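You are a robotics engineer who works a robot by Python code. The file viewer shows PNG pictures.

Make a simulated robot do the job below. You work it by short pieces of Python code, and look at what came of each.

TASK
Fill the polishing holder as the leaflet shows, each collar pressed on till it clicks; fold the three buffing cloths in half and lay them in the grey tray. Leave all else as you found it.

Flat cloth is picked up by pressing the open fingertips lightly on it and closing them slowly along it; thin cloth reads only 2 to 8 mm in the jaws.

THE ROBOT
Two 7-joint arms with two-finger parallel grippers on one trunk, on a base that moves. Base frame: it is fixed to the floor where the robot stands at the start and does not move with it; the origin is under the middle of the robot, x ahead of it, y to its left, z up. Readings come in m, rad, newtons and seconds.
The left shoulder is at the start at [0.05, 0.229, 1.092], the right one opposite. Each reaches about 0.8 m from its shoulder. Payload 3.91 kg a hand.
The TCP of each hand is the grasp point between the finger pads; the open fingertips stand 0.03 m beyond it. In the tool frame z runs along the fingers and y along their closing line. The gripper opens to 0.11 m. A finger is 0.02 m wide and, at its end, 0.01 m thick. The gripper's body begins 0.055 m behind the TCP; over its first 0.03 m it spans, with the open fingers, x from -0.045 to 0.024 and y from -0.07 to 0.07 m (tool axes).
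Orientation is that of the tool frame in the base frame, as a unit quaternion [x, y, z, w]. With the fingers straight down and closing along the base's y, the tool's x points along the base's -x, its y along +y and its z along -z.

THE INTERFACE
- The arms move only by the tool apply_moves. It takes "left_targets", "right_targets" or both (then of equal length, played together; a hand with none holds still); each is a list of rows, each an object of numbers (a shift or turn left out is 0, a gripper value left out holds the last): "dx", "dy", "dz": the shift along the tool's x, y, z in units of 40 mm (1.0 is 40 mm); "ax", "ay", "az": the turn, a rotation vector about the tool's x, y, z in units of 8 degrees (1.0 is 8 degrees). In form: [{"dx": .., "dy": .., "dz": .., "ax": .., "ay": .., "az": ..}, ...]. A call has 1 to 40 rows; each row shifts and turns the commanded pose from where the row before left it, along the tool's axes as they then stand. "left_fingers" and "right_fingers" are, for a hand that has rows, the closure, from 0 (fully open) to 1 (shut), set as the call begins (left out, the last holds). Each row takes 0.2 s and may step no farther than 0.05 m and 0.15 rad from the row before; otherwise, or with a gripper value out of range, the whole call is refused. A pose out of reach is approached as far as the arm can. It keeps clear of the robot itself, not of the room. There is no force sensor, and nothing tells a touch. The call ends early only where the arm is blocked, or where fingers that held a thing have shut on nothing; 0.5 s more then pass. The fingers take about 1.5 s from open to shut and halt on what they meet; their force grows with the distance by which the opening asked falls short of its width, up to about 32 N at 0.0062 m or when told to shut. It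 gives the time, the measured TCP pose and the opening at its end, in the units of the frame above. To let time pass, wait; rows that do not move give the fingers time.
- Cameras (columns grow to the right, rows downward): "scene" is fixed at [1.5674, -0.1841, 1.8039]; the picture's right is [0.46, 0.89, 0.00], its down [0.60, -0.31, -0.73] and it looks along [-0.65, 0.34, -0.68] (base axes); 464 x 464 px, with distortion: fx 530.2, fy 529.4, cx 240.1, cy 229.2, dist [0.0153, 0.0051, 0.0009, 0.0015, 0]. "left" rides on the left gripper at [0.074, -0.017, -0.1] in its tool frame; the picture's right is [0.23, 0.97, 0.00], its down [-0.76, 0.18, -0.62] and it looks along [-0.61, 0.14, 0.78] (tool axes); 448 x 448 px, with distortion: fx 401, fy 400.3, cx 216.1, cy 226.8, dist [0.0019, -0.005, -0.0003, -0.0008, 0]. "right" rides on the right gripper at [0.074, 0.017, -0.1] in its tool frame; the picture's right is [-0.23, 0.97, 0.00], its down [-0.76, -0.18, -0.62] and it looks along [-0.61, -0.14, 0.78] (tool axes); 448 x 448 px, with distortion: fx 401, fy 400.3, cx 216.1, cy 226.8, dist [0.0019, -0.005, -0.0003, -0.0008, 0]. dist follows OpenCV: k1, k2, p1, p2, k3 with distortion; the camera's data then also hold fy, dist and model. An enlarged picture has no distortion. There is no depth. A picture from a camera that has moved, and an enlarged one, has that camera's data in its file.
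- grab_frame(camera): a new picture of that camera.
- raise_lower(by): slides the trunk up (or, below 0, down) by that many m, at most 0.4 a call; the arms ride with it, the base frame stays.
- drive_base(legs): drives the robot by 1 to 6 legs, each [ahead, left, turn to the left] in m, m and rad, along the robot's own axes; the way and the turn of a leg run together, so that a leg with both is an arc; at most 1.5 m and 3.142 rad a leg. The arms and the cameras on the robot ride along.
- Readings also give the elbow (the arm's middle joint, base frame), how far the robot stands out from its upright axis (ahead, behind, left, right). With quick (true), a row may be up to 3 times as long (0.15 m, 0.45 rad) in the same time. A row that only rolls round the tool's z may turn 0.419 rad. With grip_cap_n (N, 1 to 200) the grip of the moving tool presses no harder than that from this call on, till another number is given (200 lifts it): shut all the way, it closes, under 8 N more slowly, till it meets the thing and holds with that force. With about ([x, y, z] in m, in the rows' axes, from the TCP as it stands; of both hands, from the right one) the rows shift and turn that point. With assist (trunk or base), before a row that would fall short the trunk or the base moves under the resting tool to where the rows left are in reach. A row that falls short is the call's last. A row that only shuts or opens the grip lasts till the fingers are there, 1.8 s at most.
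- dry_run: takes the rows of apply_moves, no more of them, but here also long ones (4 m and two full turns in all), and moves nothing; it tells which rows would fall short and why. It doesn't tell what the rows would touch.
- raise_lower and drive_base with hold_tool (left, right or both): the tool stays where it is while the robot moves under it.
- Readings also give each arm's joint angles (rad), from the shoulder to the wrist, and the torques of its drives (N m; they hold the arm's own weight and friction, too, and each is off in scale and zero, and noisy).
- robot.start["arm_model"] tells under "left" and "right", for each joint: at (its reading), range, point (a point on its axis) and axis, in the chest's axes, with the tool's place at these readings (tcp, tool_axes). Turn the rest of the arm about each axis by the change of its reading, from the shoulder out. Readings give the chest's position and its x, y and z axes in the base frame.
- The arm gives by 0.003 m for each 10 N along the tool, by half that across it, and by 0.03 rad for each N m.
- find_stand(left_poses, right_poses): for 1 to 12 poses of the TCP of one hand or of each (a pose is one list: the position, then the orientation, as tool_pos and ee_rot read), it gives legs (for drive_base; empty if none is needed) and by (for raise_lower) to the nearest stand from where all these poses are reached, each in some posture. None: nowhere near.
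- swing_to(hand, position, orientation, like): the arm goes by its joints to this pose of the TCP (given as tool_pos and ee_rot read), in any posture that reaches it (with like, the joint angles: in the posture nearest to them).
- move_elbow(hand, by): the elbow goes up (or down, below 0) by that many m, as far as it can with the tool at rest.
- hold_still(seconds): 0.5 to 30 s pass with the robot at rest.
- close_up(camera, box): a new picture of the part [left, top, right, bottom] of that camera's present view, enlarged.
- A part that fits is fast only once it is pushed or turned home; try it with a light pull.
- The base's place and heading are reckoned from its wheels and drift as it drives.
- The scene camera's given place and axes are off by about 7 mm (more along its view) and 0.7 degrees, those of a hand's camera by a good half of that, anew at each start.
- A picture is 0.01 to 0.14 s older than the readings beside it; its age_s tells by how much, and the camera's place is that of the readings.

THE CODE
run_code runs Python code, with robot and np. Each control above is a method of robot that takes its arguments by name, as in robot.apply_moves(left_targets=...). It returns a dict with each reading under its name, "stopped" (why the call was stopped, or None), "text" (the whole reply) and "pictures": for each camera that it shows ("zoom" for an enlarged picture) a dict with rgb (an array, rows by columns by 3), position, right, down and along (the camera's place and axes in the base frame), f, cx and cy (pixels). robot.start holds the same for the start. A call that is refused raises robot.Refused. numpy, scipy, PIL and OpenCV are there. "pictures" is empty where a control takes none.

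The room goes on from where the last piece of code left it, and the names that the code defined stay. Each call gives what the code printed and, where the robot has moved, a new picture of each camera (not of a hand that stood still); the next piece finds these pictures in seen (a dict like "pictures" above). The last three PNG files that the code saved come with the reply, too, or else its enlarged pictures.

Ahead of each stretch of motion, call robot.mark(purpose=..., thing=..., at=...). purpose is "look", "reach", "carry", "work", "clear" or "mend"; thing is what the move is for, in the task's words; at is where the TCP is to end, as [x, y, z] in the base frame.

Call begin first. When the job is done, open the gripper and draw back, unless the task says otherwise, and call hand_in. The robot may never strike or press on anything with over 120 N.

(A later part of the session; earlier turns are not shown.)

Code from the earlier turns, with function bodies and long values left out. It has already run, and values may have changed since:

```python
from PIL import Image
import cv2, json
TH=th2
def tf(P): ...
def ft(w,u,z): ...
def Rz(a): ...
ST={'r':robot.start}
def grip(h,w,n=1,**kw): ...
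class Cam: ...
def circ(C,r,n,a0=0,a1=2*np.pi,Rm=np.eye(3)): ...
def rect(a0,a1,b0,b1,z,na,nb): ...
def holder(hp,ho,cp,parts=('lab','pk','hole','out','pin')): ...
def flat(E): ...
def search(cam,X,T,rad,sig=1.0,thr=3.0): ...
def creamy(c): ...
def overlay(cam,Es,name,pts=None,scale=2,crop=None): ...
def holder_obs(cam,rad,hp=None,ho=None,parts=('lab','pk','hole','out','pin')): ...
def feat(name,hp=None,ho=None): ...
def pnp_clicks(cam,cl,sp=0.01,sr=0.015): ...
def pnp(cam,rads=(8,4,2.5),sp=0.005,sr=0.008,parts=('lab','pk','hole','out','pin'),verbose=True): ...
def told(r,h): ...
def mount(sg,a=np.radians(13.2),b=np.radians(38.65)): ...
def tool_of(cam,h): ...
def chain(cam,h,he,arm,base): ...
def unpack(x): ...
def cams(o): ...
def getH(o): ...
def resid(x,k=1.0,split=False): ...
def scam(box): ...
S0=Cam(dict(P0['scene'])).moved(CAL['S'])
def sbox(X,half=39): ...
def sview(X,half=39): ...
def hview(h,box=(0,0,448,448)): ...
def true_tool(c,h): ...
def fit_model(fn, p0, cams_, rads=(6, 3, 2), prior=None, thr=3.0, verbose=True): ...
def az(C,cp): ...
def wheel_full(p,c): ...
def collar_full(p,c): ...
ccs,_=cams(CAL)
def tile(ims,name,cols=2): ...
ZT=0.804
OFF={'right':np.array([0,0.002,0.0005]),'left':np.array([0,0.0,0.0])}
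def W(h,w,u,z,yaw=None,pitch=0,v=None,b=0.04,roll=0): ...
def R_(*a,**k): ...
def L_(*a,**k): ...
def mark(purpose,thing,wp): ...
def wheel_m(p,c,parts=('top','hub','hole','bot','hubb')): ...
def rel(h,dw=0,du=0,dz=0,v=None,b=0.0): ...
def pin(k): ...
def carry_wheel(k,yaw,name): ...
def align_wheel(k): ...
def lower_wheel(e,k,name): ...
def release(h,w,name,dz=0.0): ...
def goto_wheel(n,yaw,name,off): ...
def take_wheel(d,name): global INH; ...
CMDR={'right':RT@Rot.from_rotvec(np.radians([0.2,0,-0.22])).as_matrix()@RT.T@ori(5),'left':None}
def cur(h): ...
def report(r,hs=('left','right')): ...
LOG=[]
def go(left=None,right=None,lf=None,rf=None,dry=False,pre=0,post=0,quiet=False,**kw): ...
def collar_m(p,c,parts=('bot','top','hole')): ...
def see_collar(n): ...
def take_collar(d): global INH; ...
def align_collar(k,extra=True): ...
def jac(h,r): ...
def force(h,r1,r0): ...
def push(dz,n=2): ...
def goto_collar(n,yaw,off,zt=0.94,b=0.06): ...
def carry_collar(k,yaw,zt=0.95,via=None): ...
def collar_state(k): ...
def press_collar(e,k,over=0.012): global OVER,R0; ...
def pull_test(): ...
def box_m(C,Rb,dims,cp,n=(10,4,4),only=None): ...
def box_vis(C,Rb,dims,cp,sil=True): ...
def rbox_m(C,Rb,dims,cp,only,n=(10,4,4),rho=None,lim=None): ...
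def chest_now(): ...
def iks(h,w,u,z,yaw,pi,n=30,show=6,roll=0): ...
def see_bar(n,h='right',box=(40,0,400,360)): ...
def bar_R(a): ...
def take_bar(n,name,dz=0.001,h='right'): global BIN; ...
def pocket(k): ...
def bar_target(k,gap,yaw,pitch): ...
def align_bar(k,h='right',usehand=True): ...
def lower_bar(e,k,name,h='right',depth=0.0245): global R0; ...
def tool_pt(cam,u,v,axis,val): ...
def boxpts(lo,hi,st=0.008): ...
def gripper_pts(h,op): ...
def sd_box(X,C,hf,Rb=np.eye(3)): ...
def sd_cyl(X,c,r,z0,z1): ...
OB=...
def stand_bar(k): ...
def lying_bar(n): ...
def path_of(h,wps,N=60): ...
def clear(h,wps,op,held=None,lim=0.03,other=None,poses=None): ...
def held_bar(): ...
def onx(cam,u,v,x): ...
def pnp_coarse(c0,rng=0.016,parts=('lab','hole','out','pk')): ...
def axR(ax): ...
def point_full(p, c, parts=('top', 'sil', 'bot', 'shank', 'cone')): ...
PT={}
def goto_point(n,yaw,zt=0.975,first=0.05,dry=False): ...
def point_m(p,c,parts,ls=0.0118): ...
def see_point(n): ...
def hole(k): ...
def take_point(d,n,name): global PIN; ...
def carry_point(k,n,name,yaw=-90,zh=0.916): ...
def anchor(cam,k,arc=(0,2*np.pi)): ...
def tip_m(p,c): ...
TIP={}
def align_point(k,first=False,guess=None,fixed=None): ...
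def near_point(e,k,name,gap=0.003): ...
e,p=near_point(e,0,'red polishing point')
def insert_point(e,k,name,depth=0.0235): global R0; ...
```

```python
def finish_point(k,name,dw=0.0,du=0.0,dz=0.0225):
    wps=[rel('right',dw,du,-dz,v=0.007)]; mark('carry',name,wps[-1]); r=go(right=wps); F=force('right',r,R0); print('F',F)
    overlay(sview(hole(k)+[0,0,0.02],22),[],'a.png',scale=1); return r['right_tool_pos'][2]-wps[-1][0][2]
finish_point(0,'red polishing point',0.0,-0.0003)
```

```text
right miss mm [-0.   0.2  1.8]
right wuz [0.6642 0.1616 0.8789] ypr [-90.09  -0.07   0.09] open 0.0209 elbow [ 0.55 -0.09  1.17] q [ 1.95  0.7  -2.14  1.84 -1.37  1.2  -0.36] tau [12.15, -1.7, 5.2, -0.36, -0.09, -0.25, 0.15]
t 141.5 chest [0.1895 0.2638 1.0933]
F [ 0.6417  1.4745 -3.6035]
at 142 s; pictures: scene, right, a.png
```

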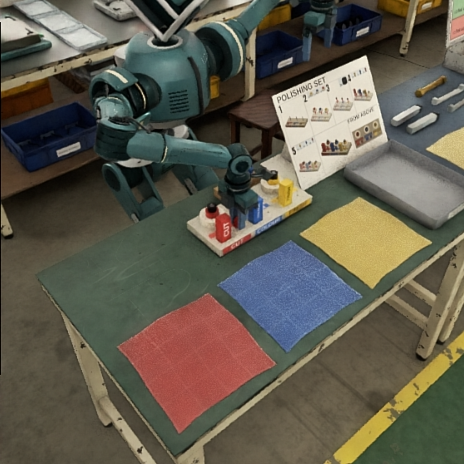

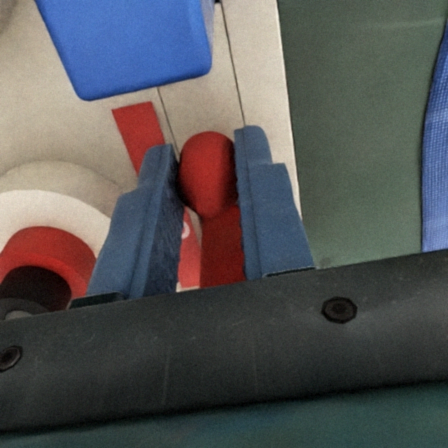

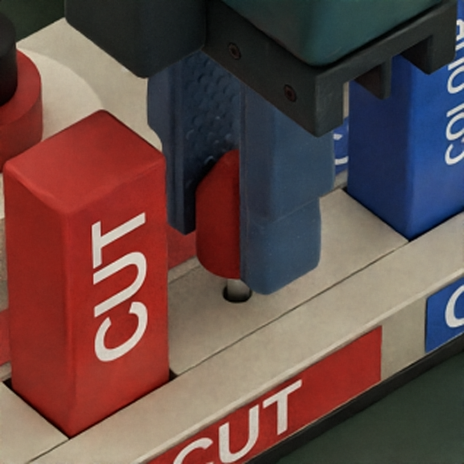

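```python
OB['ptr']=lambda X:sd_cyl(X,hole(0),0.0108,0.83,0.88)
OFF['right']=np.array([0.0015,-0.0003,0.0015])
mark('clear','red polishing point',rel('right',dz=0.001)); grip('right',0.042)
wps=goto_point('y',-90,zt=0.965,first=0.08)
mark('reach','yellow polishing point',wps[-1]); go(right=wps,rf=0.046)
d=see_point('y')
```

```text
right wuz [0.664  0.1617 0.8767] ypr [-90.09  -0.     0.  ] open 0.0418 elbow [ 0.55 -0.09  1.17] q [ 1.94  0.7  -2.14  1.84 -1.37  1.19 -0.36] tau [13.98, -0.98, 5.71, -0.41, 0.04, 0.1, 0.09]
t 142.3 chest [0.1899 0.2639 1.0932]
finger-wheel0 11@0; finger-pty 11@50; finger-ptr 11@0; finger-holder 15@0; finger-block 17@60; finger-barr 22@0; finger-barb 23@21; body-barr 27@0
12 every row is in reach
right miss mm [-0.1  0.1 -0.5]
right wuz [0.497  0.3024 0.877 ] ypr [-90.09  -0.07   0.09] open 0.0457 elbow [0.57 0.05 1.22] q [ 2.02  0.22 -2.06  2.12 -1.36  1.03  0.35] tau [12.21, 0.65, 5.09, -0.88, -0.02, -0.02, 0.1]
t 145.1 chest [0.1899 0.2639 1.0933]
fit 44 inl 26 med 0.54 [0.4966 0.3048 0.8765]
top-tool [-0.0004  0.0009 -0.0007] true-told [ 0.002  -0.0012  0.0019]
at 145 s; pictures: scene, right, a.png
```

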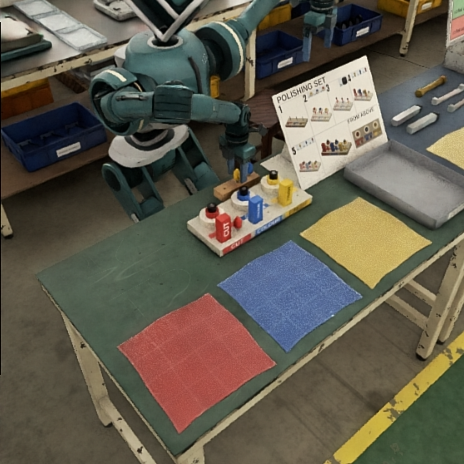

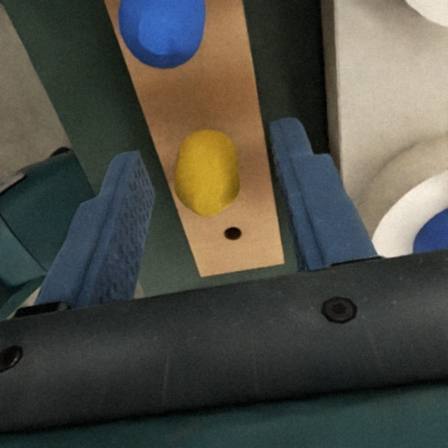

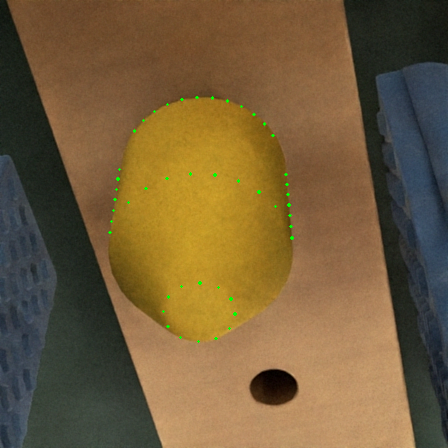

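```python
def carry_point(k,n,name,yaw=-90,zh=0.916,dry=False):
    H=hole(k); OB.pop('pt'+n,None)
    wps=[rel('right',dz=0.034,v=0.012,b=0.004),rel('right',dw=0.004,dz=0.115,b=0.04),R_(H[0],H[1],0.995,yaw,0,b=0.04),R_(H[0],H[1],zh,yaw,0,v=0.02)]
    held=np.vstack([circ((0,0,z),0.011 if z<0.033 else 0.003,10)[0] for z in np.arange(0,0.0721,0.008)])
    clear('right',wps,0.022,held,lim=0.035)
    if dry: go(right=wps,dry=True); return
    mark('carry',name,wps[-1]); go(right=wps)
take_point(d,'y','yellow polishing point')
OFF['right']=np.array([0.001,0.0,0.0008])
carry_point(2,'y','yellow polishing point',zh=0.914,dry=True)
```

```text
right wuz [0.4972 0.3022 0.8779] ypr [-90.09  -0.07   0.09] open 0.0209 elbow [0.57 0.05 1.22] q [ 2.02  0.22 -2.06  2.12 -1.36  1.03  0.35] tau [11.91, 1.07, 4.89, -0.55, 0.02, 0.07, 0.0]
t 146.9 chest [0.1899 0.2638 1.0933]
fit 38 inl 26 med 0.39 [0.4971 0.3046 0.8761]
top in tool [0.0007 0.0001 0.0022]
held-block -13@2; held-table 3@0; held-holder 9@60; finger-block 17@0; held-bary 21@53; finger-bary 22@54; held-ptb 29@0; finger-ptb 31@0; held-wheel2 32@33; finger-holder 33@0
14 every row is in reach
at 147 s; pictures: scene, right, 289_zoom.png
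```

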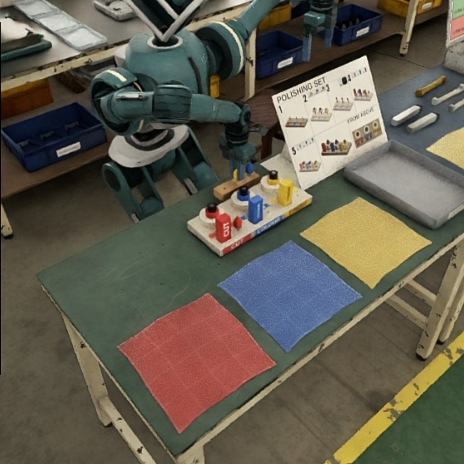

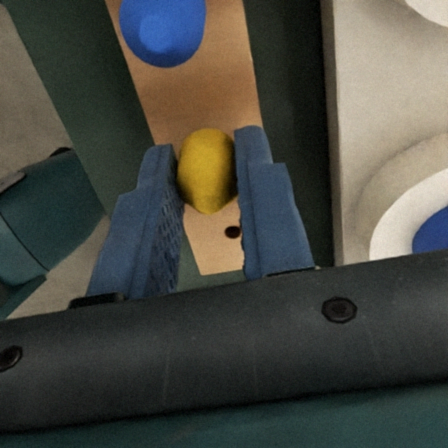

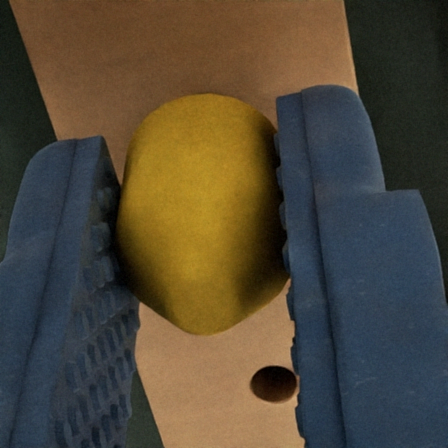

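```python
carry_point(2,'y','yellow polishing point',zh=0.916)
TIP['in']=np.array([0.0,0,0.071]); e,p=align_point(2,first=True)
```

```text
held-block -13@2; held-table 3@0; held-holder 11@60; finger-block 17@0; held-bary 21@54; finger-bary 22@54; held-ptb 29@0; finger-ptb 31@0; held-wheel2 32@33; finger-holder 33@0
right miss mm [-0.4  0.   0.1]
right wuz [0.6641 0.3925 0.9153] ypr [-90.09  -0.     0.  ] open 0.0209 elbow [0.57 0.11 1.17] q [ 1.86  0.02 -1.96  1.26 -1.17  1.31 -0.25] tau [16.79, 1.68, 5.16, -1.71, -0.04, -0.02, 0.14]
t 150.2 chest [0.1898 0.2639 1.093 ]
anchor [ 0.0002 -0.0002] [-0.     -0.0001]
fit 68 inl 64 med 0.17 [ 0.6639  0.393   0.8457  0.008  -0.0003  0.0029]
tip-hole mm [-1.58  0.53 12.55] tilt [ 0.008  -0.0003] tip in tool [ 0.0003 -0.0005  0.0707]
at 150 s; pictures: scene, right, a.png
```

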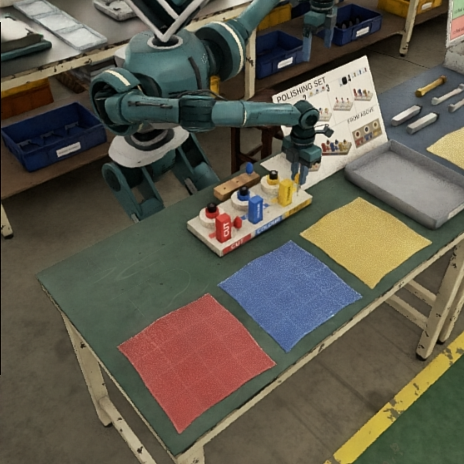

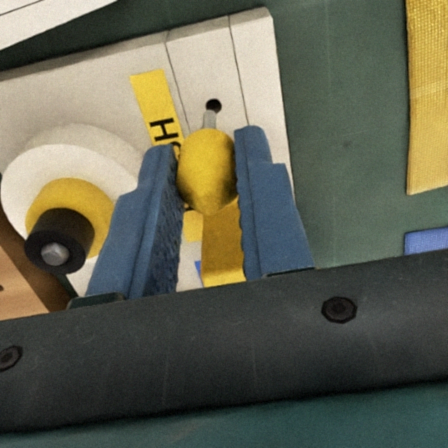

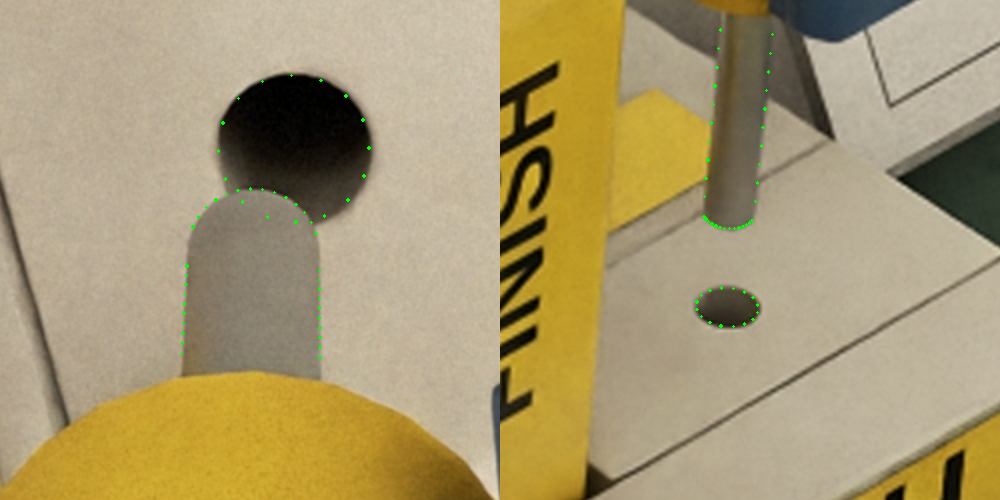

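```python
e,p=near_point(e,2,'yellow polishing point')
```

```text
right miss mm [ 0.1  0.6 -0.2]
right wuz [0.6658 0.3925 0.9056] ypr [-90.09  -0.     0.  ] open 0.0209 elbow [0.57 0.11 1.17] q [ 1.84  0.02 -1.97  1.26 -1.18  1.3  -0.25] tau [16.44, 1.14, 5.26, -1.64, -0.06, -0.04, 0.11]
t 151.3 chest [0.1899 0.2639 1.093 ]
anchor [ 0.0001 -0.0001] [-0.     -0.0001]
fit 68 inl 62 med 0.2 [0.6653 0.3928 0.8361 0.0105 0.0047 0.003 ]
tip-hole mm [-0.19  0.36  3.03] tilt [0.0105 0.0047] tip in tool [ 0.0002 -0.0004  0.0705]
at 151 s; pictures: scene, right, a.png
```

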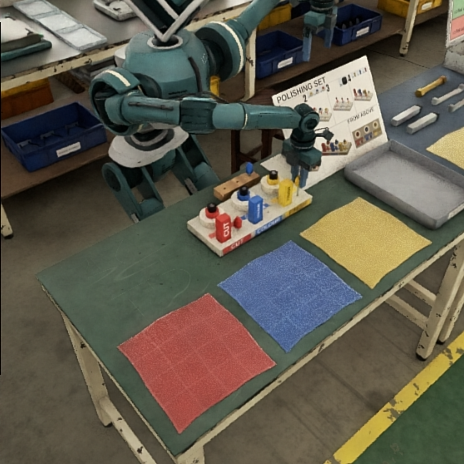

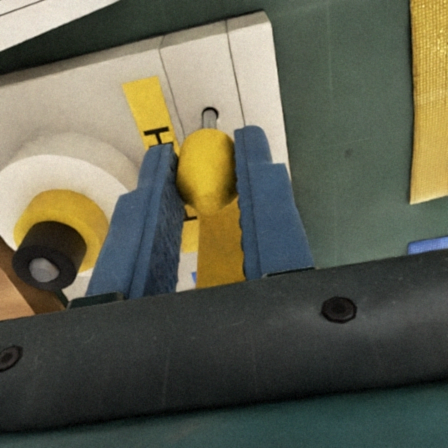

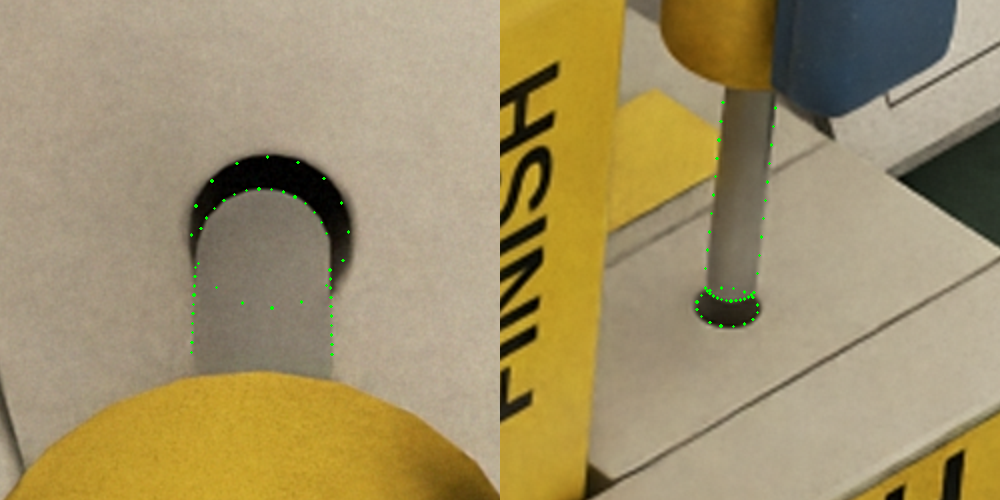

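```python
short,F=insert_point(e*[0.7,0.4,1],2,'yellow polishing point')
if short<0.0013 and F[2]>-3: finish_point(2,'yellow polishing point',0,0,0.0208)
```

```text
right miss mm [ 0.3 -0.2  0.5]
right wuz [0.6662 0.3922 0.9006] ypr [-90.09  -0.     0.  ] open 0.0209 elbow [0.57 0.12 1.17] q [ 1.83  0.02 -1.97  1.26 -1.18  1.29 -0.25] tau [16.01, 0.48, 5.29, -1.87, 0.03, 0.05, 0.09]
t 152.1 chest [0.1899 0.2638 1.093 ]
F [-0.5674 -0.1287 -0.1953]
slip [ 0.     -0.0001 -0.    ]
right miss mm [-0.3  0.1  0.1]
right wuz [0.6659 0.3923 0.8799] ypr [-90.09  -0.     0.  ] open 0.0209 elbow [0.58 0.12 1.16] q [ 1.81  0.   -2.01  1.25 -1.18  1.24 -0.26] tau [15.17, 0.53, 4.59, -1.34, -0.08, -0.08, 0.06]
t 153.2 chest [0.1898 0.2638 1.0928]
F [ 0.0357  0.3132 -2.9688]
at 153 s; pictures: scene, right, a.png
```

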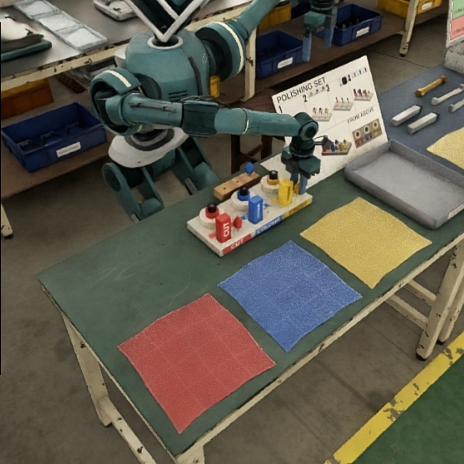

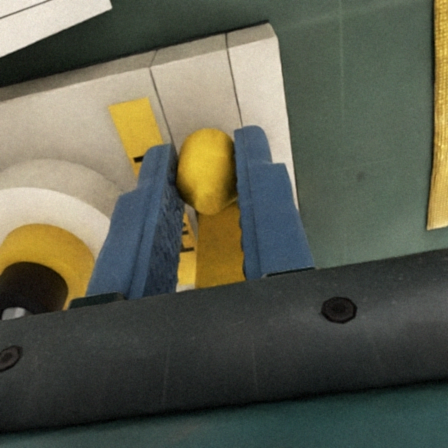

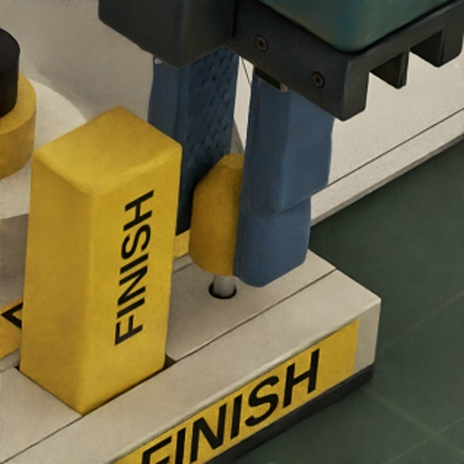

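```python
OB['pty']=lambda X:sd_cyl(X,hole(2),0.0108,0.83,0.88)
OFF['right']=np.array([0.001,-0.0008,0.0015])
w,u=PT['b'][:2]
for yaw in (-135,-150):
    wps=[rel('right',dz=0.08,b=0.02),R_(0.59,0.36,0.97,yaw+10,0,b=0.04),R_(w+0.005,u,0.965,yaw,0,b=0.04),R_(w,u,0.879,yaw,0,v=0.018)]
    clear('right',wps,0.046,lim=0.06); go(right=wps,dry=True)
```

```text
finger-pty 11@0; finger-wheel2 11@0; finger-ptb 12@52; finger-block 17@60; finger-holder 18@0; finger-bary 22@0; body-bary 30@0; body-leaflet 42@37; cam-leaflet 43@60; finger-table 45@60; body-wheel2 47@0; wrist-leaflet 53@60; finger-leaflet 56@0; body-ptb 56@60; body-pty 56@0
15 every row is in reach
finger-pty 11@0; finger-wheel2 11@0; finger-ptb 12@53; finger-block 17@60; finger-holder 18@0; finger-bary 22@0; body-bary 30@0; body-leaflet 38@41; finger-table 45@60; body-wheel2 47@0; wrist-leaflet 53@60; finger-leaflet 56@0; body-ptb 56@60; body-pty 56@0
17 every row is in reach
at 153 s; pictures: scene
```

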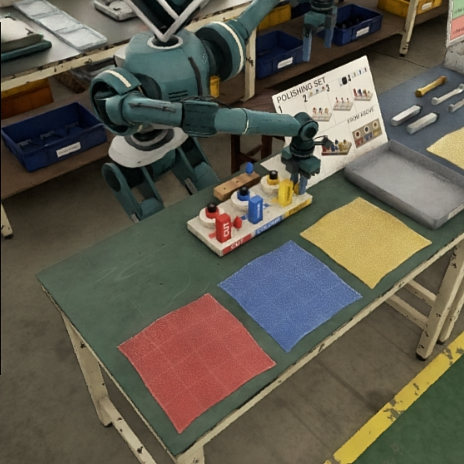

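```python
mark('clear','yellow polishing point',rel('right',dz=0.001)); grip('right',0.042)
yaw=-135
wps=[rel('right',dz=0.08,b=0.02),R_(0.59,0.36,0.97,yaw+10,0,b=0.04),R_(w+0.005,u,0.965,yaw,0,b=0.04),R_(w,u,0.879,yaw,0,v=0.018)]
mark('reach','blue polishing point',wps[-1]); go(right=wps,rf=0.046)
d=see_point('b')
```

```text
right wuz [0.6658 0.3923 0.8798] ypr [-90.09  -0.     0.  ] open 0.0418 elbow [0.58 0.12 1.16] q [ 1.81  0.   -2.02  1.25 -1.18  1.24 -0.26] tau [16.41, 1.33, 5.3, -1.6, -0.02, 0.06, 0.08]
t 154.0 chest [0.1899 0.2638 1.0928]
right miss mm [ 0.2  0.1 -0.4]
right wuz [0.4971 0.3525 0.8771] ypr [-135.11    0.01    0.26] open 0.0457 elbow [0.54 0.11 1.24] q [ 2.11  0.   -2.12  1.95 -1.17  0.92  1.06] tau [11.47, 1.85, 4.54, -1.91, 0.11, 0.2, 0.07]
t 157.5 chest [0.1899 0.2637 1.0926]
fit 44 inl 29 med 0.58 [0.4971 0.3547 0.8768]
top-tool [ 0.0004  0.0004 -0.0007] true-told [ 0.0004 -0.0013  0.0019]
at 157 s; pictures: scene, right, a.png
```

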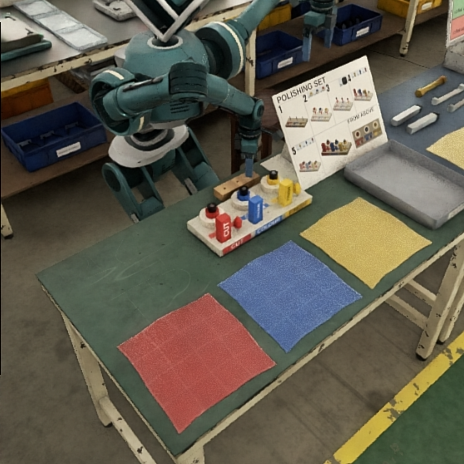

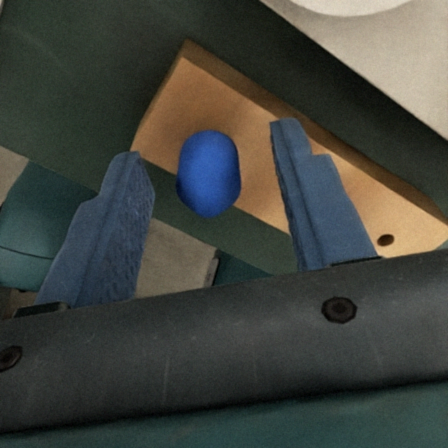

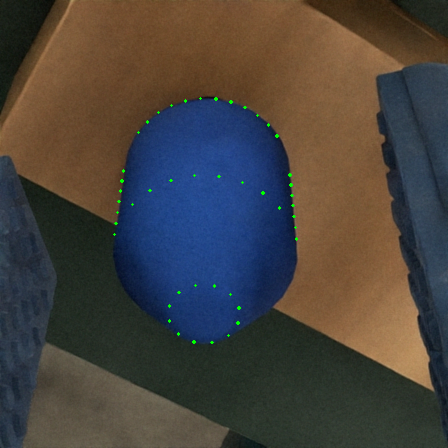

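```python
def take_point(d,n,name):
    global PIN
    wp=rel('right',d[0],d[1],0); mark('reach',name,wp); go(right=[wp],rf=0.0,grip_cap_n=20,post=3)
    c=hview('right',(135,95,295,255)); tt,Rt=true_tool(c,'right')
    fn=lambda p,c:point_m([*p,0,0],c,('top','sil','bot','cone')); p=fit_model(fn,tt-[0,0,0.001],[c],rads=(12,6,3),prior=[.005,.005,.0007],thr=1.5); PIN=Rt.T@(p-tt); print('top in tool',PIN)
    assert 0.017<ST['r']['right_opening']<0.024
take_point(d,'b','blue polishing point')
OFF['right']=np.array([0.0005,0.001,0.0009])
carry_point(1,'b','blue polishing point',zh=0.915)
TIP['in']=np.array([0.0,0,0.0703]); e,p=align_point(1,first=True)
```

```text
right miss mm [0.3 0.4 0. ]
right wuz [0.4978 0.3532 0.8771] ypr [-135.11    0.01    0.26] open 0.0209 elbow [0.54 0.11 1.24] q [ 2.11  0.   -2.12  1.95 -1.17  0.92  1.06] tau [11.99, 1.96, 4.75, -1.78, -0.01, 0.04, 0.08]
t 159.4 chest [0.1899 0.2637 1.0926]
fit 40 inl 27 med 0.53 [0.497  0.3548 0.8765]
top in tool [-0.0002  0.0001  0.0009]
held-block -14@4; held-table 2@0; held-holder 10@60; finger-block 16@0; held-barb 21@54; finger-barb 22@55; finger-holder 32@0
right miss mm [ 0. -1.  0.]
right wuz [0.6651 0.2755 0.9141] ypr [-90.16  -0.02  -0.16] open 0.0209 elbow [0.57 0.   1.19] q [ 1.93  0.38 -2.02  1.63 -1.24  1.26 -0.26] tau [15.51, -0.62, 6.09, -2.02, 0.0, 0.08, 0.11]
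t 163.1 chest [0.1899 0.2637 1.093 ]
anchor [ 0.0002 -0.0001] [-0.0003  0.    ]
fit 67 inl 62 med 0.24 [ 0.6652  0.2758  0.8453  0.0026 -0.0004  0.0029]
tip-hole mm [-0.38 -1.6  12.16] tilt [ 0.0026 -0.0004] tip in tool [-0.0008 -0.0002  0.0703]
at 163 s; pictures: scene, right, a.png
```

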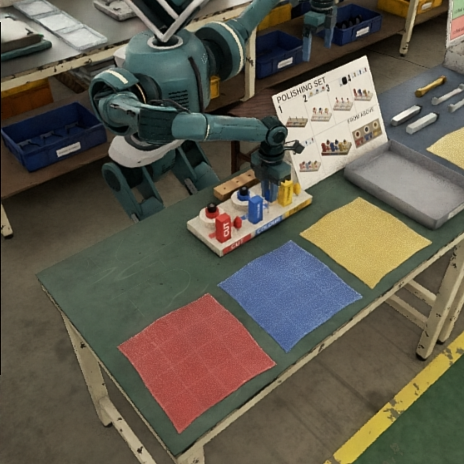

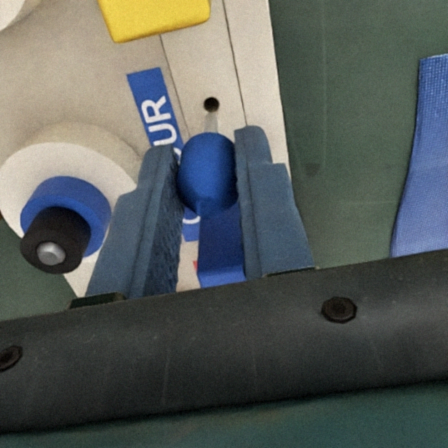

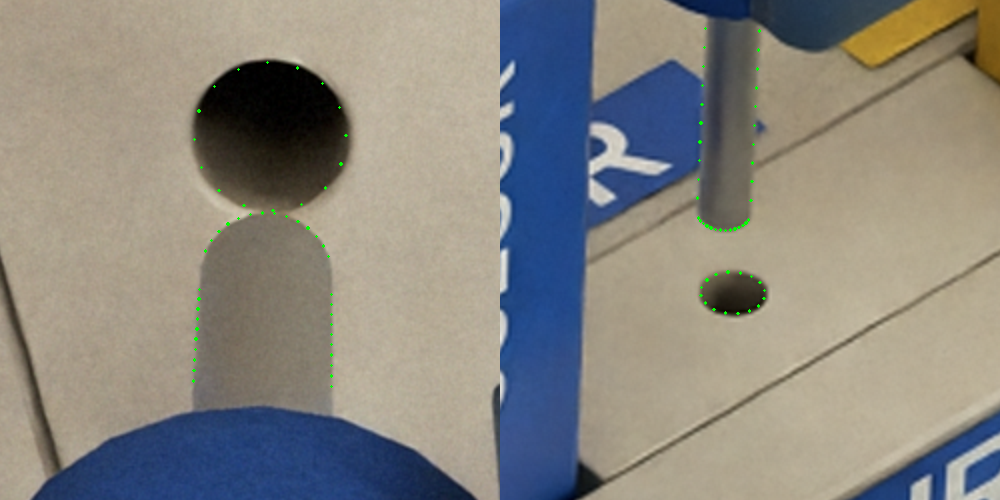

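```python
e,p=near_point(e,1,'blue polishing point')
```

```text
right miss mm [-0.1  0.6 -0.6]
right wuz [0.6654 0.2777 0.9043] ypr [-90.16  -0.02  -0.16] open 0.0209 elbow [0.58 0.   1.18] q [ 1.91  0.37 -2.02  1.63 -1.25  1.25 -0.26] tau [15.53, -0.61, 5.66, -1.5, 0.0, 0.01, 0.11]
t 164.1 chest [0.1899 0.2638 1.093 ]
anchor [0.0001 0.    ] [-0.0003  0.    ]
fit 67 inl 51 med 0.5 [ 0.6654  0.2777  0.8357  0.0113 -0.0068  0.0031]
tip-hole mm [-0.17  0.32  2.63] tilt [ 0.0113 -0.0068] tip in tool [-0.0009 -0.0002  0.0698]
at 164 s; pictures: scene, right, a.png
```

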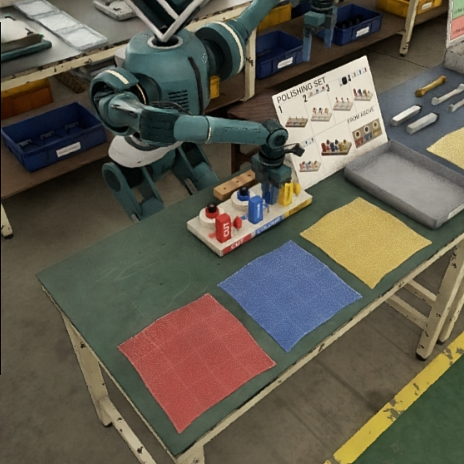

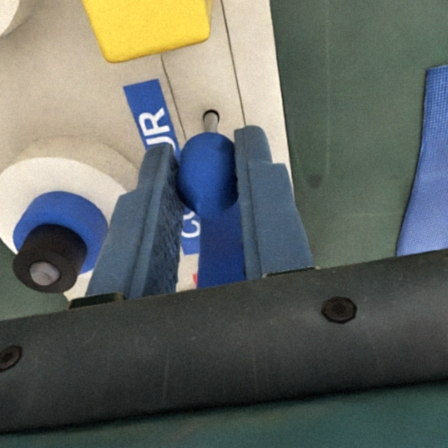

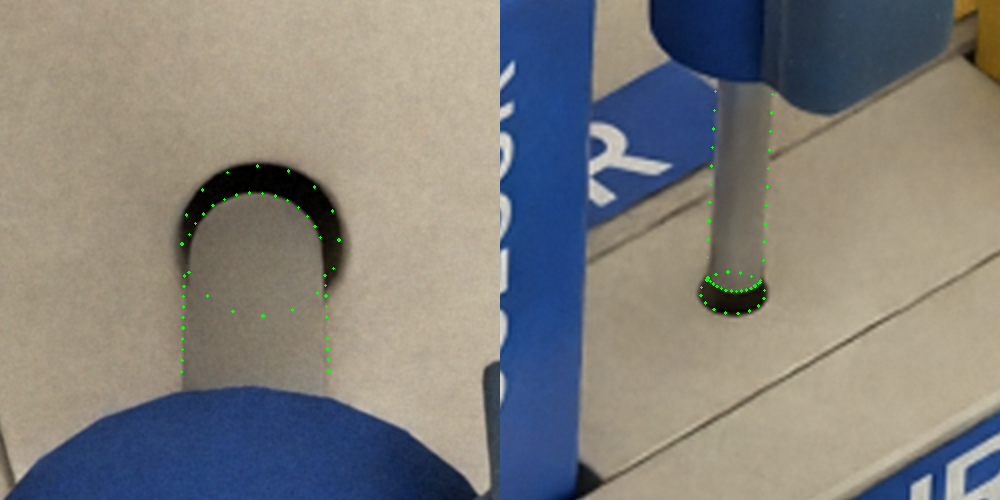

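```python
short,F=insert_point(e*[0.7,0.5,1],1,'blue polishing point')
if short<0.0013 and F[2]>-3: finish_point(1,'blue polishing point',0,0,0.0208)
```

```text
right miss mm [-0.1 -0.3  0.3]
right wuz [0.6654 0.2771 0.8995] ypr [-90.16  -0.02  -0.16] open 0.0209 elbow [0.58 0.01 1.18] q [ 1.91  0.37 -2.03  1.63 -1.26  1.24 -0.25] tau [15.18, -0.29, 5.64, -1.68, 0.0, 0.02, 0.05]
t 165.1 chest [0.1899 0.2637 1.093 ]
F [ 0.1118 -0.1084 -0.2072]
slip [ 0.     -0.0001  0.0001]
right miss mm [ 0.6 -0.1  0.4]
right wuz [0.666  0.277  0.8791] ypr [-90.16  -0.02  -0.16] open 0.0209 elbow [0.58 0.01 1.17] q [ 1.87  0.36 -2.04  1.62 -1.29  1.21 -0.25] tau [15.38, -0.5, 5.85, -0.97, 0.01, 0.04, 0.15]
t 166.3 chest [0.1899 0.2637 1.093 ]
F [-0.378  -0.0661  0.176 ]
at 166 s; pictures: scene, right, a.png
```

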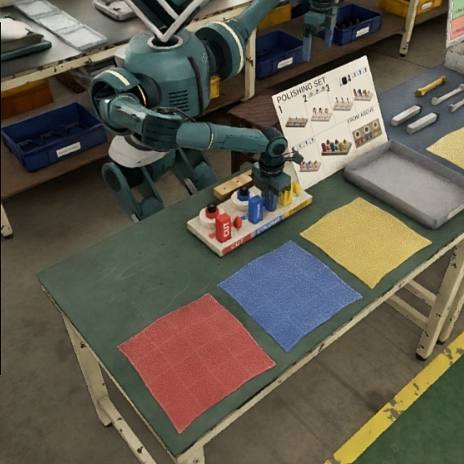

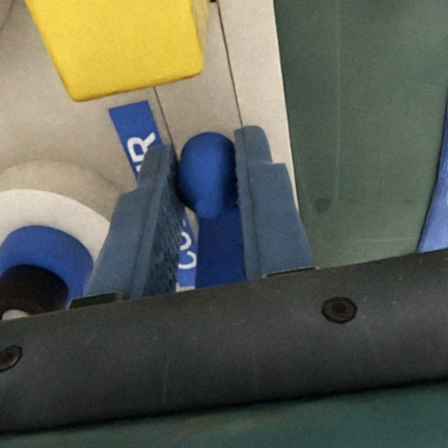

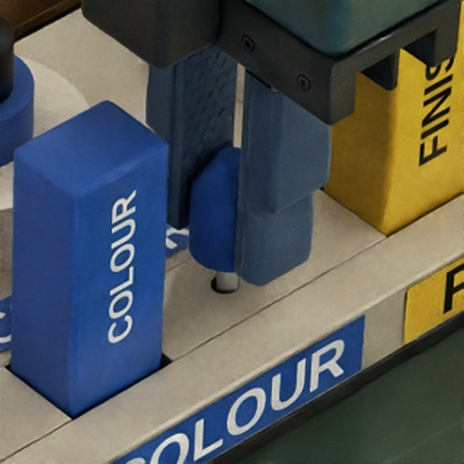

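```python
c=ccs['zf4']
for u,v in ((88,156),(0,208),(0,20),(46,146)): print(c.onz(u,v,0.01))
print('scene floor',[np.round(S0.onz(u,v,0,1)[:2],2) for u,v in ((0,240),(0,463),(200,463),(463,463),(463,345),(340,463),(8,235))])
# top view of the floor from all stored pictures
def topview(cams_,z,w0,w1,u0,u1,res=0.004):
    ww,uu=np.meshgrid(np.arange(w0,w1,res),np.arange(u0,u1,res),indexing='ij'); X=np.stack([ww,uu,0*ww+z],-1); out=np.zeros(ww.shape+(3,),np.uint8)
    for c,mask in cams_:
        q=(X-c.p)@c.R; uv=c.proj(X).astype(np.float32); H,W_=c.img.shape[:2]
        ok=(q[...,2]>0.05)&(uv[...,0]>0)&(uv[...,0]<W_-1)&(uv[...,1]>0)&(uv[...,1]<H-1)
        if mask is not None: ok&=mask(uv)
        im=cv2.remap(c.img.astype(np.uint8),uv[...,0],uv[...,1],cv2.INTER_LINEAR); out[ok]=im[ok]
    return out
ims=[]
for r in LOG:
    if 'right' in r['pictures']:
        cc=Cam(r['pictures']['right'])
        if cc.R[2,2]>-0.45 or cc.p[1]<-0.2: ims.append((cc,r['clock']))
print([(t,np.round(cc.p,2),np.round(cc.R[:,2],2)) for cc,t in ims])
seen_=[]; sel=[]
for cc,t in ims:
    if all(np.linalg.norm(cc.p-p_)>0.05 for p_ in seen_): seen_.append(cc.p); sel.append(cc)
tile([Image.fromarray(cc.img.astype(np.uint8)).rotate(180) for cc in sel[:6]],'a.png',3)
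```

```text
[ 0.4538 -0.6592  0.01  ]
[ 0.457  -0.8165  0.01  ]
[ 0.2813 -0.646   0.01  ]
[ 0.4197 -0.7003  0.01  ]
scene floor [array([-0.74, -0.2 ]), array([ 0.34, -0.63]), array([ 0.79, -0.11]), array([1.37, 0.57]), array([1.1, 1. ]), array([1.1 , 0.25]), array([-0.75, -0.15])]
[]
Traceback (most recent call last):
  File "code82", line 23, in <module>
    tile([Image.fromarray(cc.img.astype(np.uint8)).rotate(180) for cc in sel[:6]],'a.png',3)
    ~~~~^^^^^^^^^^^^^^^^^^^^^^^^^^^^^^^^^^^^^^^^^^^^^^^^^^^^^^^^^^^^^^^^^^^^^^^^^^^^^^^^^^^^
  File "code18", line 45, in tile
    w,h=max(i.width for i in ims),max(i.height for i in ims); rows=(len(ims)+cols-1)//cols; o_=Image.new('RGB',(w*cols,h*rows))
        ~~~^^^^^^^^^^^^^^^^^^^^^^
ValueError: max() iterable argument is empty
at 166 s; pictures: none, as the robot has not moved
```

```python
OB['ptb']=lambda X:sd_cyl(X,hole(1),0.0108,0.83,0.88)
mark('clear','blue polishing point',rel('right',dz=0.001)); grip('right',0.042)
wps=[rel('right',dz=0.085,b=0.02),R_(0.56,0.08,1.07,-98,27)]
clear('right',wps,0.042); go(right=wps,dry=True)
mark('clear','polishing holder',wps[-1]); go(right=wps)
c=hview('right'); Image.fromarray(c.img.astype(np.uint8)).resize((896,896),Image.BICUBIC).rotate(180).save('a.png'); cLook1=c
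s=scam([175,135,325,285]); overlay(s,[],'b.png')
```

```text
right wuz [0.6659 0.2771 0.8791] ypr [-90.16  -0.02  -0.16] open 0.0418 elbow [0.58 0.01 1.17] q [ 1.87  0.36 -2.04  1.62 -1.29  1.21 -0.24] tau [15.17, -0.49, 5.67, -1.13, 0.03, 0.02, 0.0]
t 167.1 chest [0.1899 0.2637 1.093 ]
finger-ptb 10@0; finger-wheel1 13@0; finger-holder 17@0; finger-barb 23@0; body-barb 29@0
10 every row is in reach
right miss mm [-1.4  0.6  0.5]
right wuz [0.5581 0.0796 1.0696] ypr [-97.92  27.01   0.01] open 0.0418 elbow [ 0.47 -0.12  1.27] q [ 2.45  0.75 -2.08  2.08 -1.03  1.9  -0.14] tau [10.1, -3.11, 4.78, -2.68, 0.07, 0.54, 0.1]
t 170.0 chest [0.19   0.2641 1.0918]
at 170 s; pictures: scene, right, a.png, b.png
```

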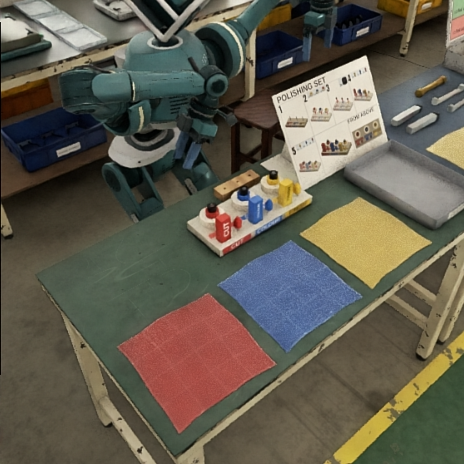

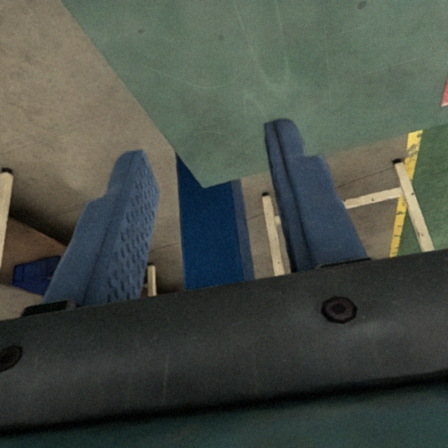

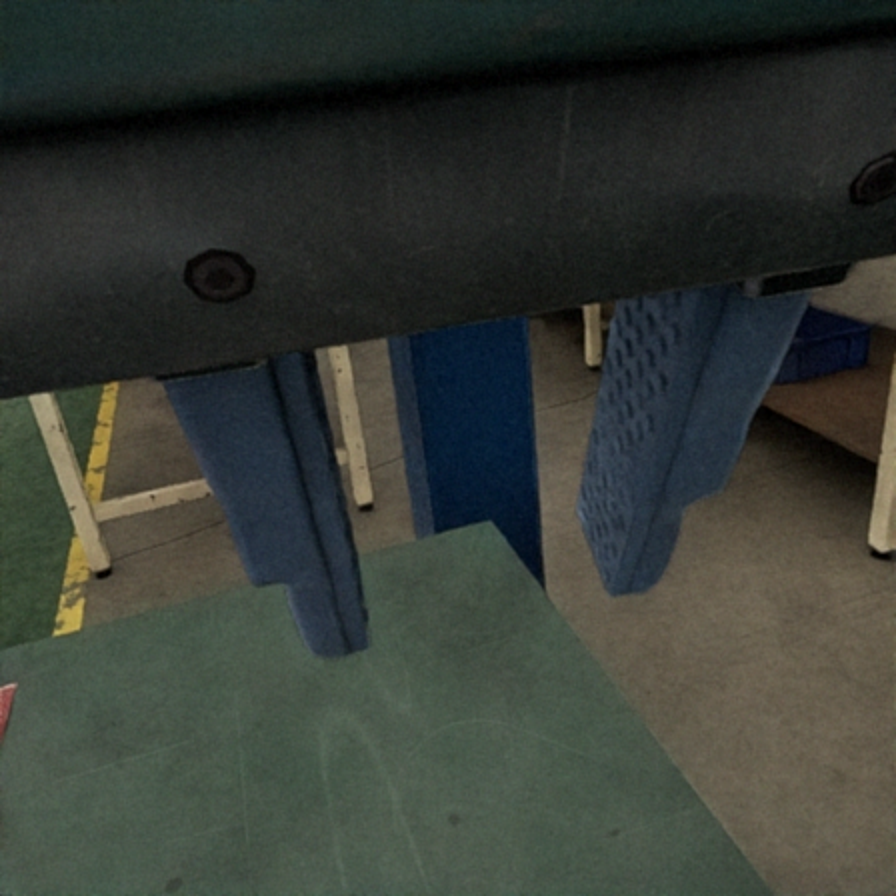

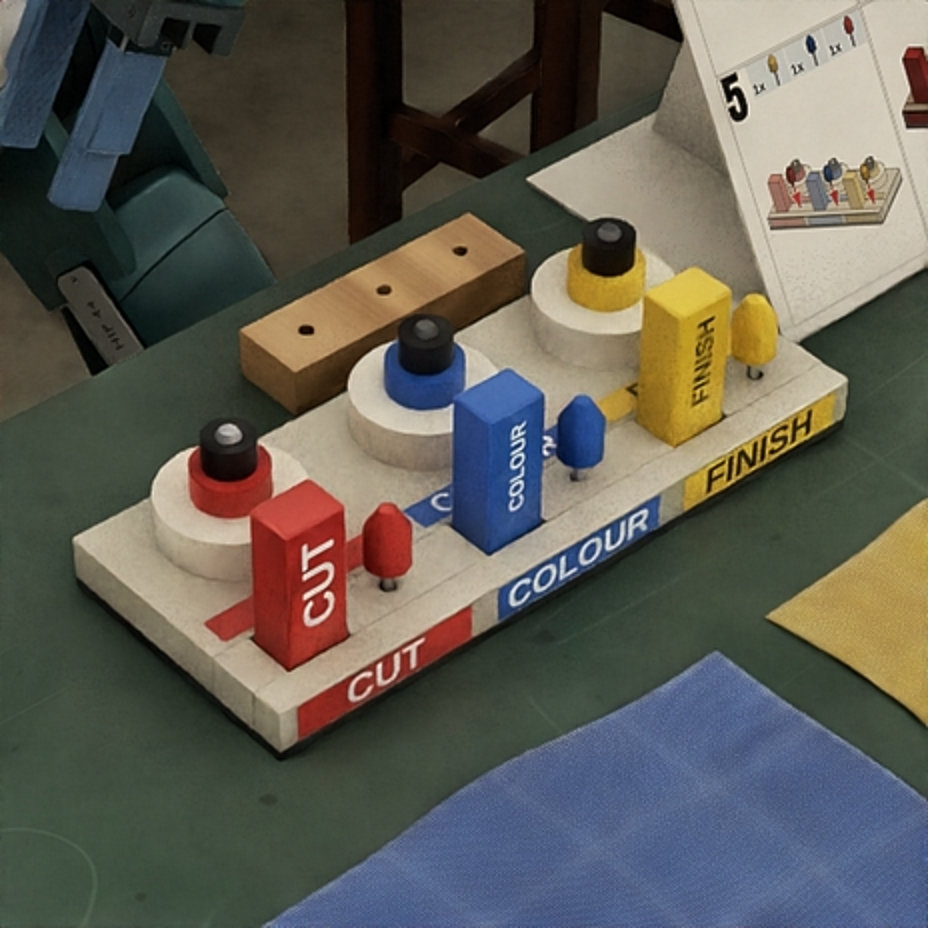

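```python
c=cLook1
def rr(u,v): return (895-u,895-v)
for nm,(u,v) in dict(legA=(103,574),legB=(366,509),legC=(594,367),legD=(879,556),line1=(66,634),line2=(112,385),tabcorner=(491,521)).items(): print(nm,c.onz(*rr(u,v),0.0 if nm!='tabcorner' else ZT))
for nm,pts in dict(left=[(389,337),(416,538)],mid=[(410,333),(434,533)],right=[(529,318),(545,585)]).items():
    for u,v in pts:
        o_,d_=c.ray(*rr(u,v)); print(nm,'az',np.degrees(np.arctan2(d_[1],d_[0])).round(1),[np.round((o_+d_*(uu-o_[1])/d_[1]),2) for uu in (-0.74,-0.9,-1.05)])
out=topview([(c,None)],0.0,-1.2,1.8,-3.0,0.0,0.004); Image.fromarray(out[::-1,::-1]).save('a.png')
```

```text
legA [ 1.0323 -1.8341  0.    ]
legB [ 0.3163 -1.819   0.    ]
legC [-0.7437 -2.4579  0.    ]
legD [-0.7181 -1.0025  0.    ]
line1 [ 1.101  -1.5962  0.    ]
line2 [ 1.0956 -3.4665  0.    ]
tabcorner [ 0.4276 -0.3222  0.804 ]
left az -101.7 [array([ 0.4 , -0.74,  0.83]), array([ 0.37, -0.9 ,  0.78]), array([ 0.33, -1.05,  0.73])]
left az -101.4 [array([ 0.4 , -0.74,  0.54]), array([ 0.37, -0.9 ,  0.44]), array([ 0.34, -1.05,  0.35])]
mid az -103.3 [array([ 0.37, -0.74,  0.83]), array([ 0.33, -0.9 ,  0.78]), array([ 0.3 , -1.05,  0.73])]
mid az -103.0 [array([ 0.38, -0.74,  0.54]), array([ 0.34, -0.9 ,  0.44]), array([ 0.31, -1.05,  0.35])]
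right az -112.2 [array([ 0.21, -0.74,  0.82]), array([ 0.15, -0.9 ,  0.77]), array([ 0.09, -1.05,  0.72])]
right az -111.9 [array([ 0.22, -0.74,  0.4 ]), array([ 0.15, -0.9 ,  0.28]), array([ 0.09, -1.05,  0.16])]
at 170 s; pictures: a.png
```

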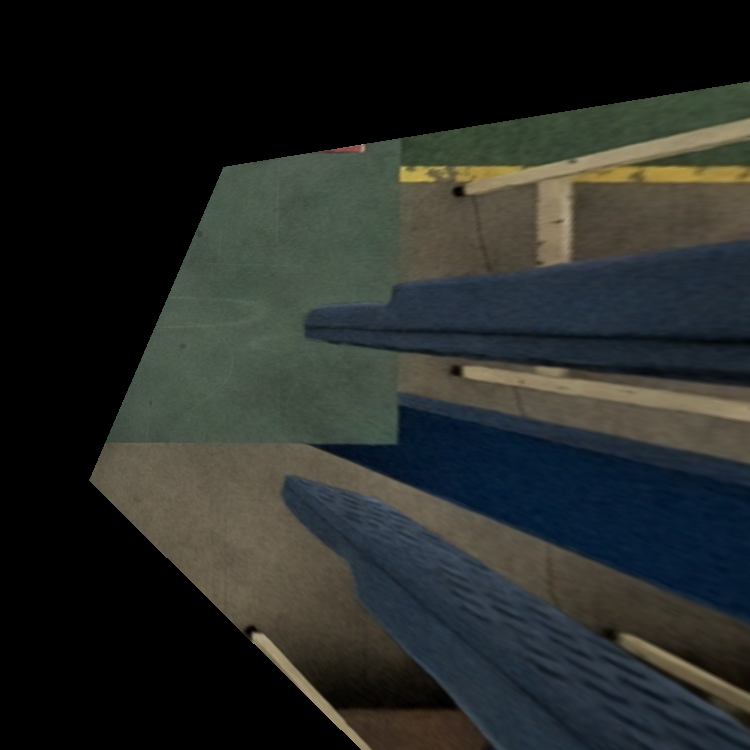

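```python
def base_now():
    x_,y_,a_=ST['r']['robot x, y, heading']; p=tf(np.array([x_,y_,0])); return np.array([p[0],p[1],a_-TH])
def leg_between(A,B):
    dth=B[2]-A[2]; d=Rz(A[2]).T@np.array([B[0]-A[0],B[1]-A[1],0])
    Vm=np.eye(2) if abs(dth)<1e-6 else np.array([[np.sin(dth),-(1-np.cos(dth))],[1-np.cos(dth),np.sin(dth)]])/dth
    al=np.linalg.solve(Vm,d[:2]); return [float(al[0]),float(al[1]),float(dth)]
def leg_path(A,leg,n=8):
    out=[]
    for t in np.linspace(0,1,n+1):
        th=leg[2]*t; Vm=np.eye(2)*t if abs(th)<1e-6 else np.array([[np.sin(th),-(1-np.cos(th))],[1-np.cos(th),np.sin(th)]])/leg[2]
        out.append(np.r_[A[:2]+Rz(A[2])[:2,:2]@Vm@np.array(leg[:2]),A[2]+th])
    return np.array(out)
A=base_now(); B=np.array([-0.24,0.02,np.radians(-90)]); leg=leg_between(A,B); print(leg,leg_path(A,leg))
robot.mark(purpose='reach',thing='buffing cloths',at=list(ft(0.785,-0.157,1.0)))
r=robot.drive_base(legs=[leg]); report(r); print(base_now(),r['stands out']); CMDR['right']=None; CMDR['left']=None
```

```text
[-0.19690767211254395, -0.5266461753499396, -1.7522044833767865] [[ 0.1883  0.2643  0.1814]
 [ 0.1685  0.197  -0.0376]
 [ 0.1346  0.1356 -0.2566]
 [ 0.0881  0.083  -0.4757]
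 [ 0.0313  0.0418 -0.6947]
 [-0.033   0.0139 -0.9137]
 [-0.1019  0.0007 -1.1327]
 [-0.172   0.0028 -1.3518]
 [-0.24    0.02   -1.5708]]
left wuz [ 0.108  -0.3049  1.1497] ypr [-90.74   0.11   0.23] open 0.11 elbow [ 0.26 -0.07  1.24] q [-0.16  2.05  0.7   1.88  2.21 -1.86  0.62] tau [6.29, 7.56, 4.36, -3.2, 0.06, 0.05, 0.1]
right wuz [-0.4859 -0.2969  1.069 ] ypr [160.88  26.99  -0.01] open 0.0418 elbow [-0.66 -0.17  1.27] q [ 2.45  0.75 -2.08  2.07 -1.03  1.89 -0.14] tau [9.81, -3.14, 4.53, -2.59, -0.01, 0.47, 0.09]
t 175.3 chest [-0.2331  0.0291  1.092 ]
[-0.2314  0.0296 -1.5816] [0.41, 0.3, 0.57, 0.5]
at 175 s; pictures: scene, right, left
```

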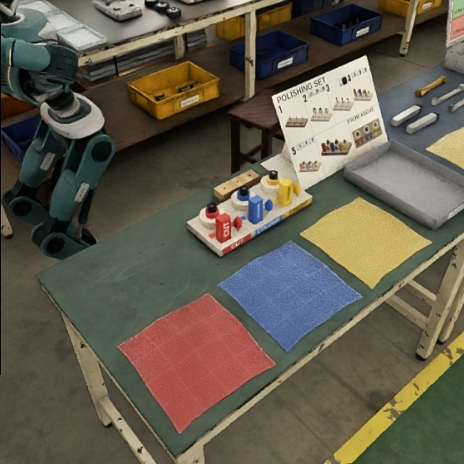

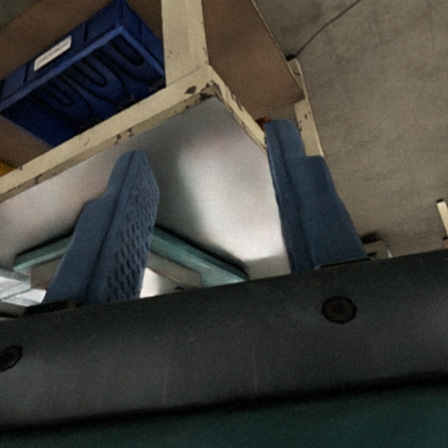

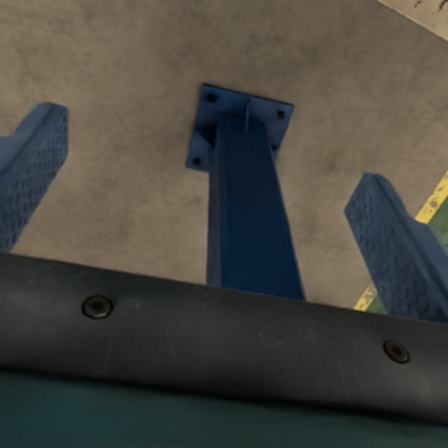

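```python
cl=hview('left'); cr=hview('right')
print('plate',[np.round(cl.onz(u,v,0.012,1),3) for u,v in ((202,83),(294,104),(186,166))])
print('bench corner',[np.round(cr.onz(213,95,z,1),2) for z in (0.8,0.85,0.9)], 'far leg',cr.onz(441,200,0,1))
def wr(P,lean=0): return np.array(P)+0.19*np.array([0,np.sin(np.radians(lean)),np.cos(np.radians(lean))])
def margin(st,near,far,nearhand):
    w0,u0,hd=st; Rb=Rz(np.radians(hd)); m=[]
    for h,Ws in ((nearhand,near),('left' if nearhand=='right' else 'right',far)):
        sg=1 if h=='left' else -1; q=(np.array(Ws)-[w0,u0,1.092])@Rb; d=q-[0.05,sg*0.229,0]; n=np.linalg.norm(d,axis=1)
        m+=[n.min()-0.26,0.595-n.max(),0.39-(-sg*d[:,1]).max(),q[:,0].min()-0.27]
    return min(m)
for nh in ('left','right'):
    for nm,near,far,us in (('pick',[wr((1.013,0,0.835)),wr((1.013,0,1.02))],[wr((0.783,0,0.835)),wr((0.783,0,1.02))],np.arange(-0.3,0.3,0.01)),
                        ('lay',[wr((0.95,0.62,1.01)),wr((0.95,0.76,0.85),15),wr((0.95,0.78,0.95),15)],[wr((0.72,0.62,1.01)),wr((0.72,0.76,0.85),15),wr((0.72,0.78,0.95),15)],np.arange(0.4,1.0,0.01))):
        for hd in (160,180,195,210):
            b=max((margin((w0,u0,hd),near,far,nh),w0,u0) for w0 in np.arange(1.265,1.42,0.01) for u0 in us); print(nh,nm,hd,np.round(b,3))
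```

```text
plate [array([ 0.145, -0.659,  0.012]), array([ 0.445, -0.659,  0.012]), array([ 0.15 , -0.959,  0.012])]
bench corner [array([-0.7, -0.2,  0.8]), array([-0.65, -0.22,  0.85]), array([-0.61, -0.25,  0.9 ])] far leg [-3.189  -0.5735  0.    ]
left pick 160 [ 0.048  1.285 -0.21 ]
left pick 180 [ 0.054  1.345 -0.1  ]
left pick 195 [0.064 1.355 0.02 ]
left pick 210 [0.079 1.355 0.11 ]
left lay 160 [-0.011  1.265  0.54 ]
left lay 180 [0.012 1.265 0.68 ]
left lay 195 [0.019 1.265 0.77 ]
left lay 210 [0.018 1.265 0.86 ]
right pick 160 [ 0.069  1.365 -0.03 ]
right pick 180 [0.054 1.345 0.1  ]
right pick 195 [0.05  1.295 0.19 ]
right pick 210 [0.029 1.265 0.22 ]
right lay 160 [0.022 1.275 0.65 ]
right lay 180 [0.016 1.265 0.76 ]
right lay 195 [0.002 1.265 0.86 ]
right lay 210 [-0.037  1.265  0.93 ]
at 175 s; pictures: 341_zoom.png, 342_zoom.png
```

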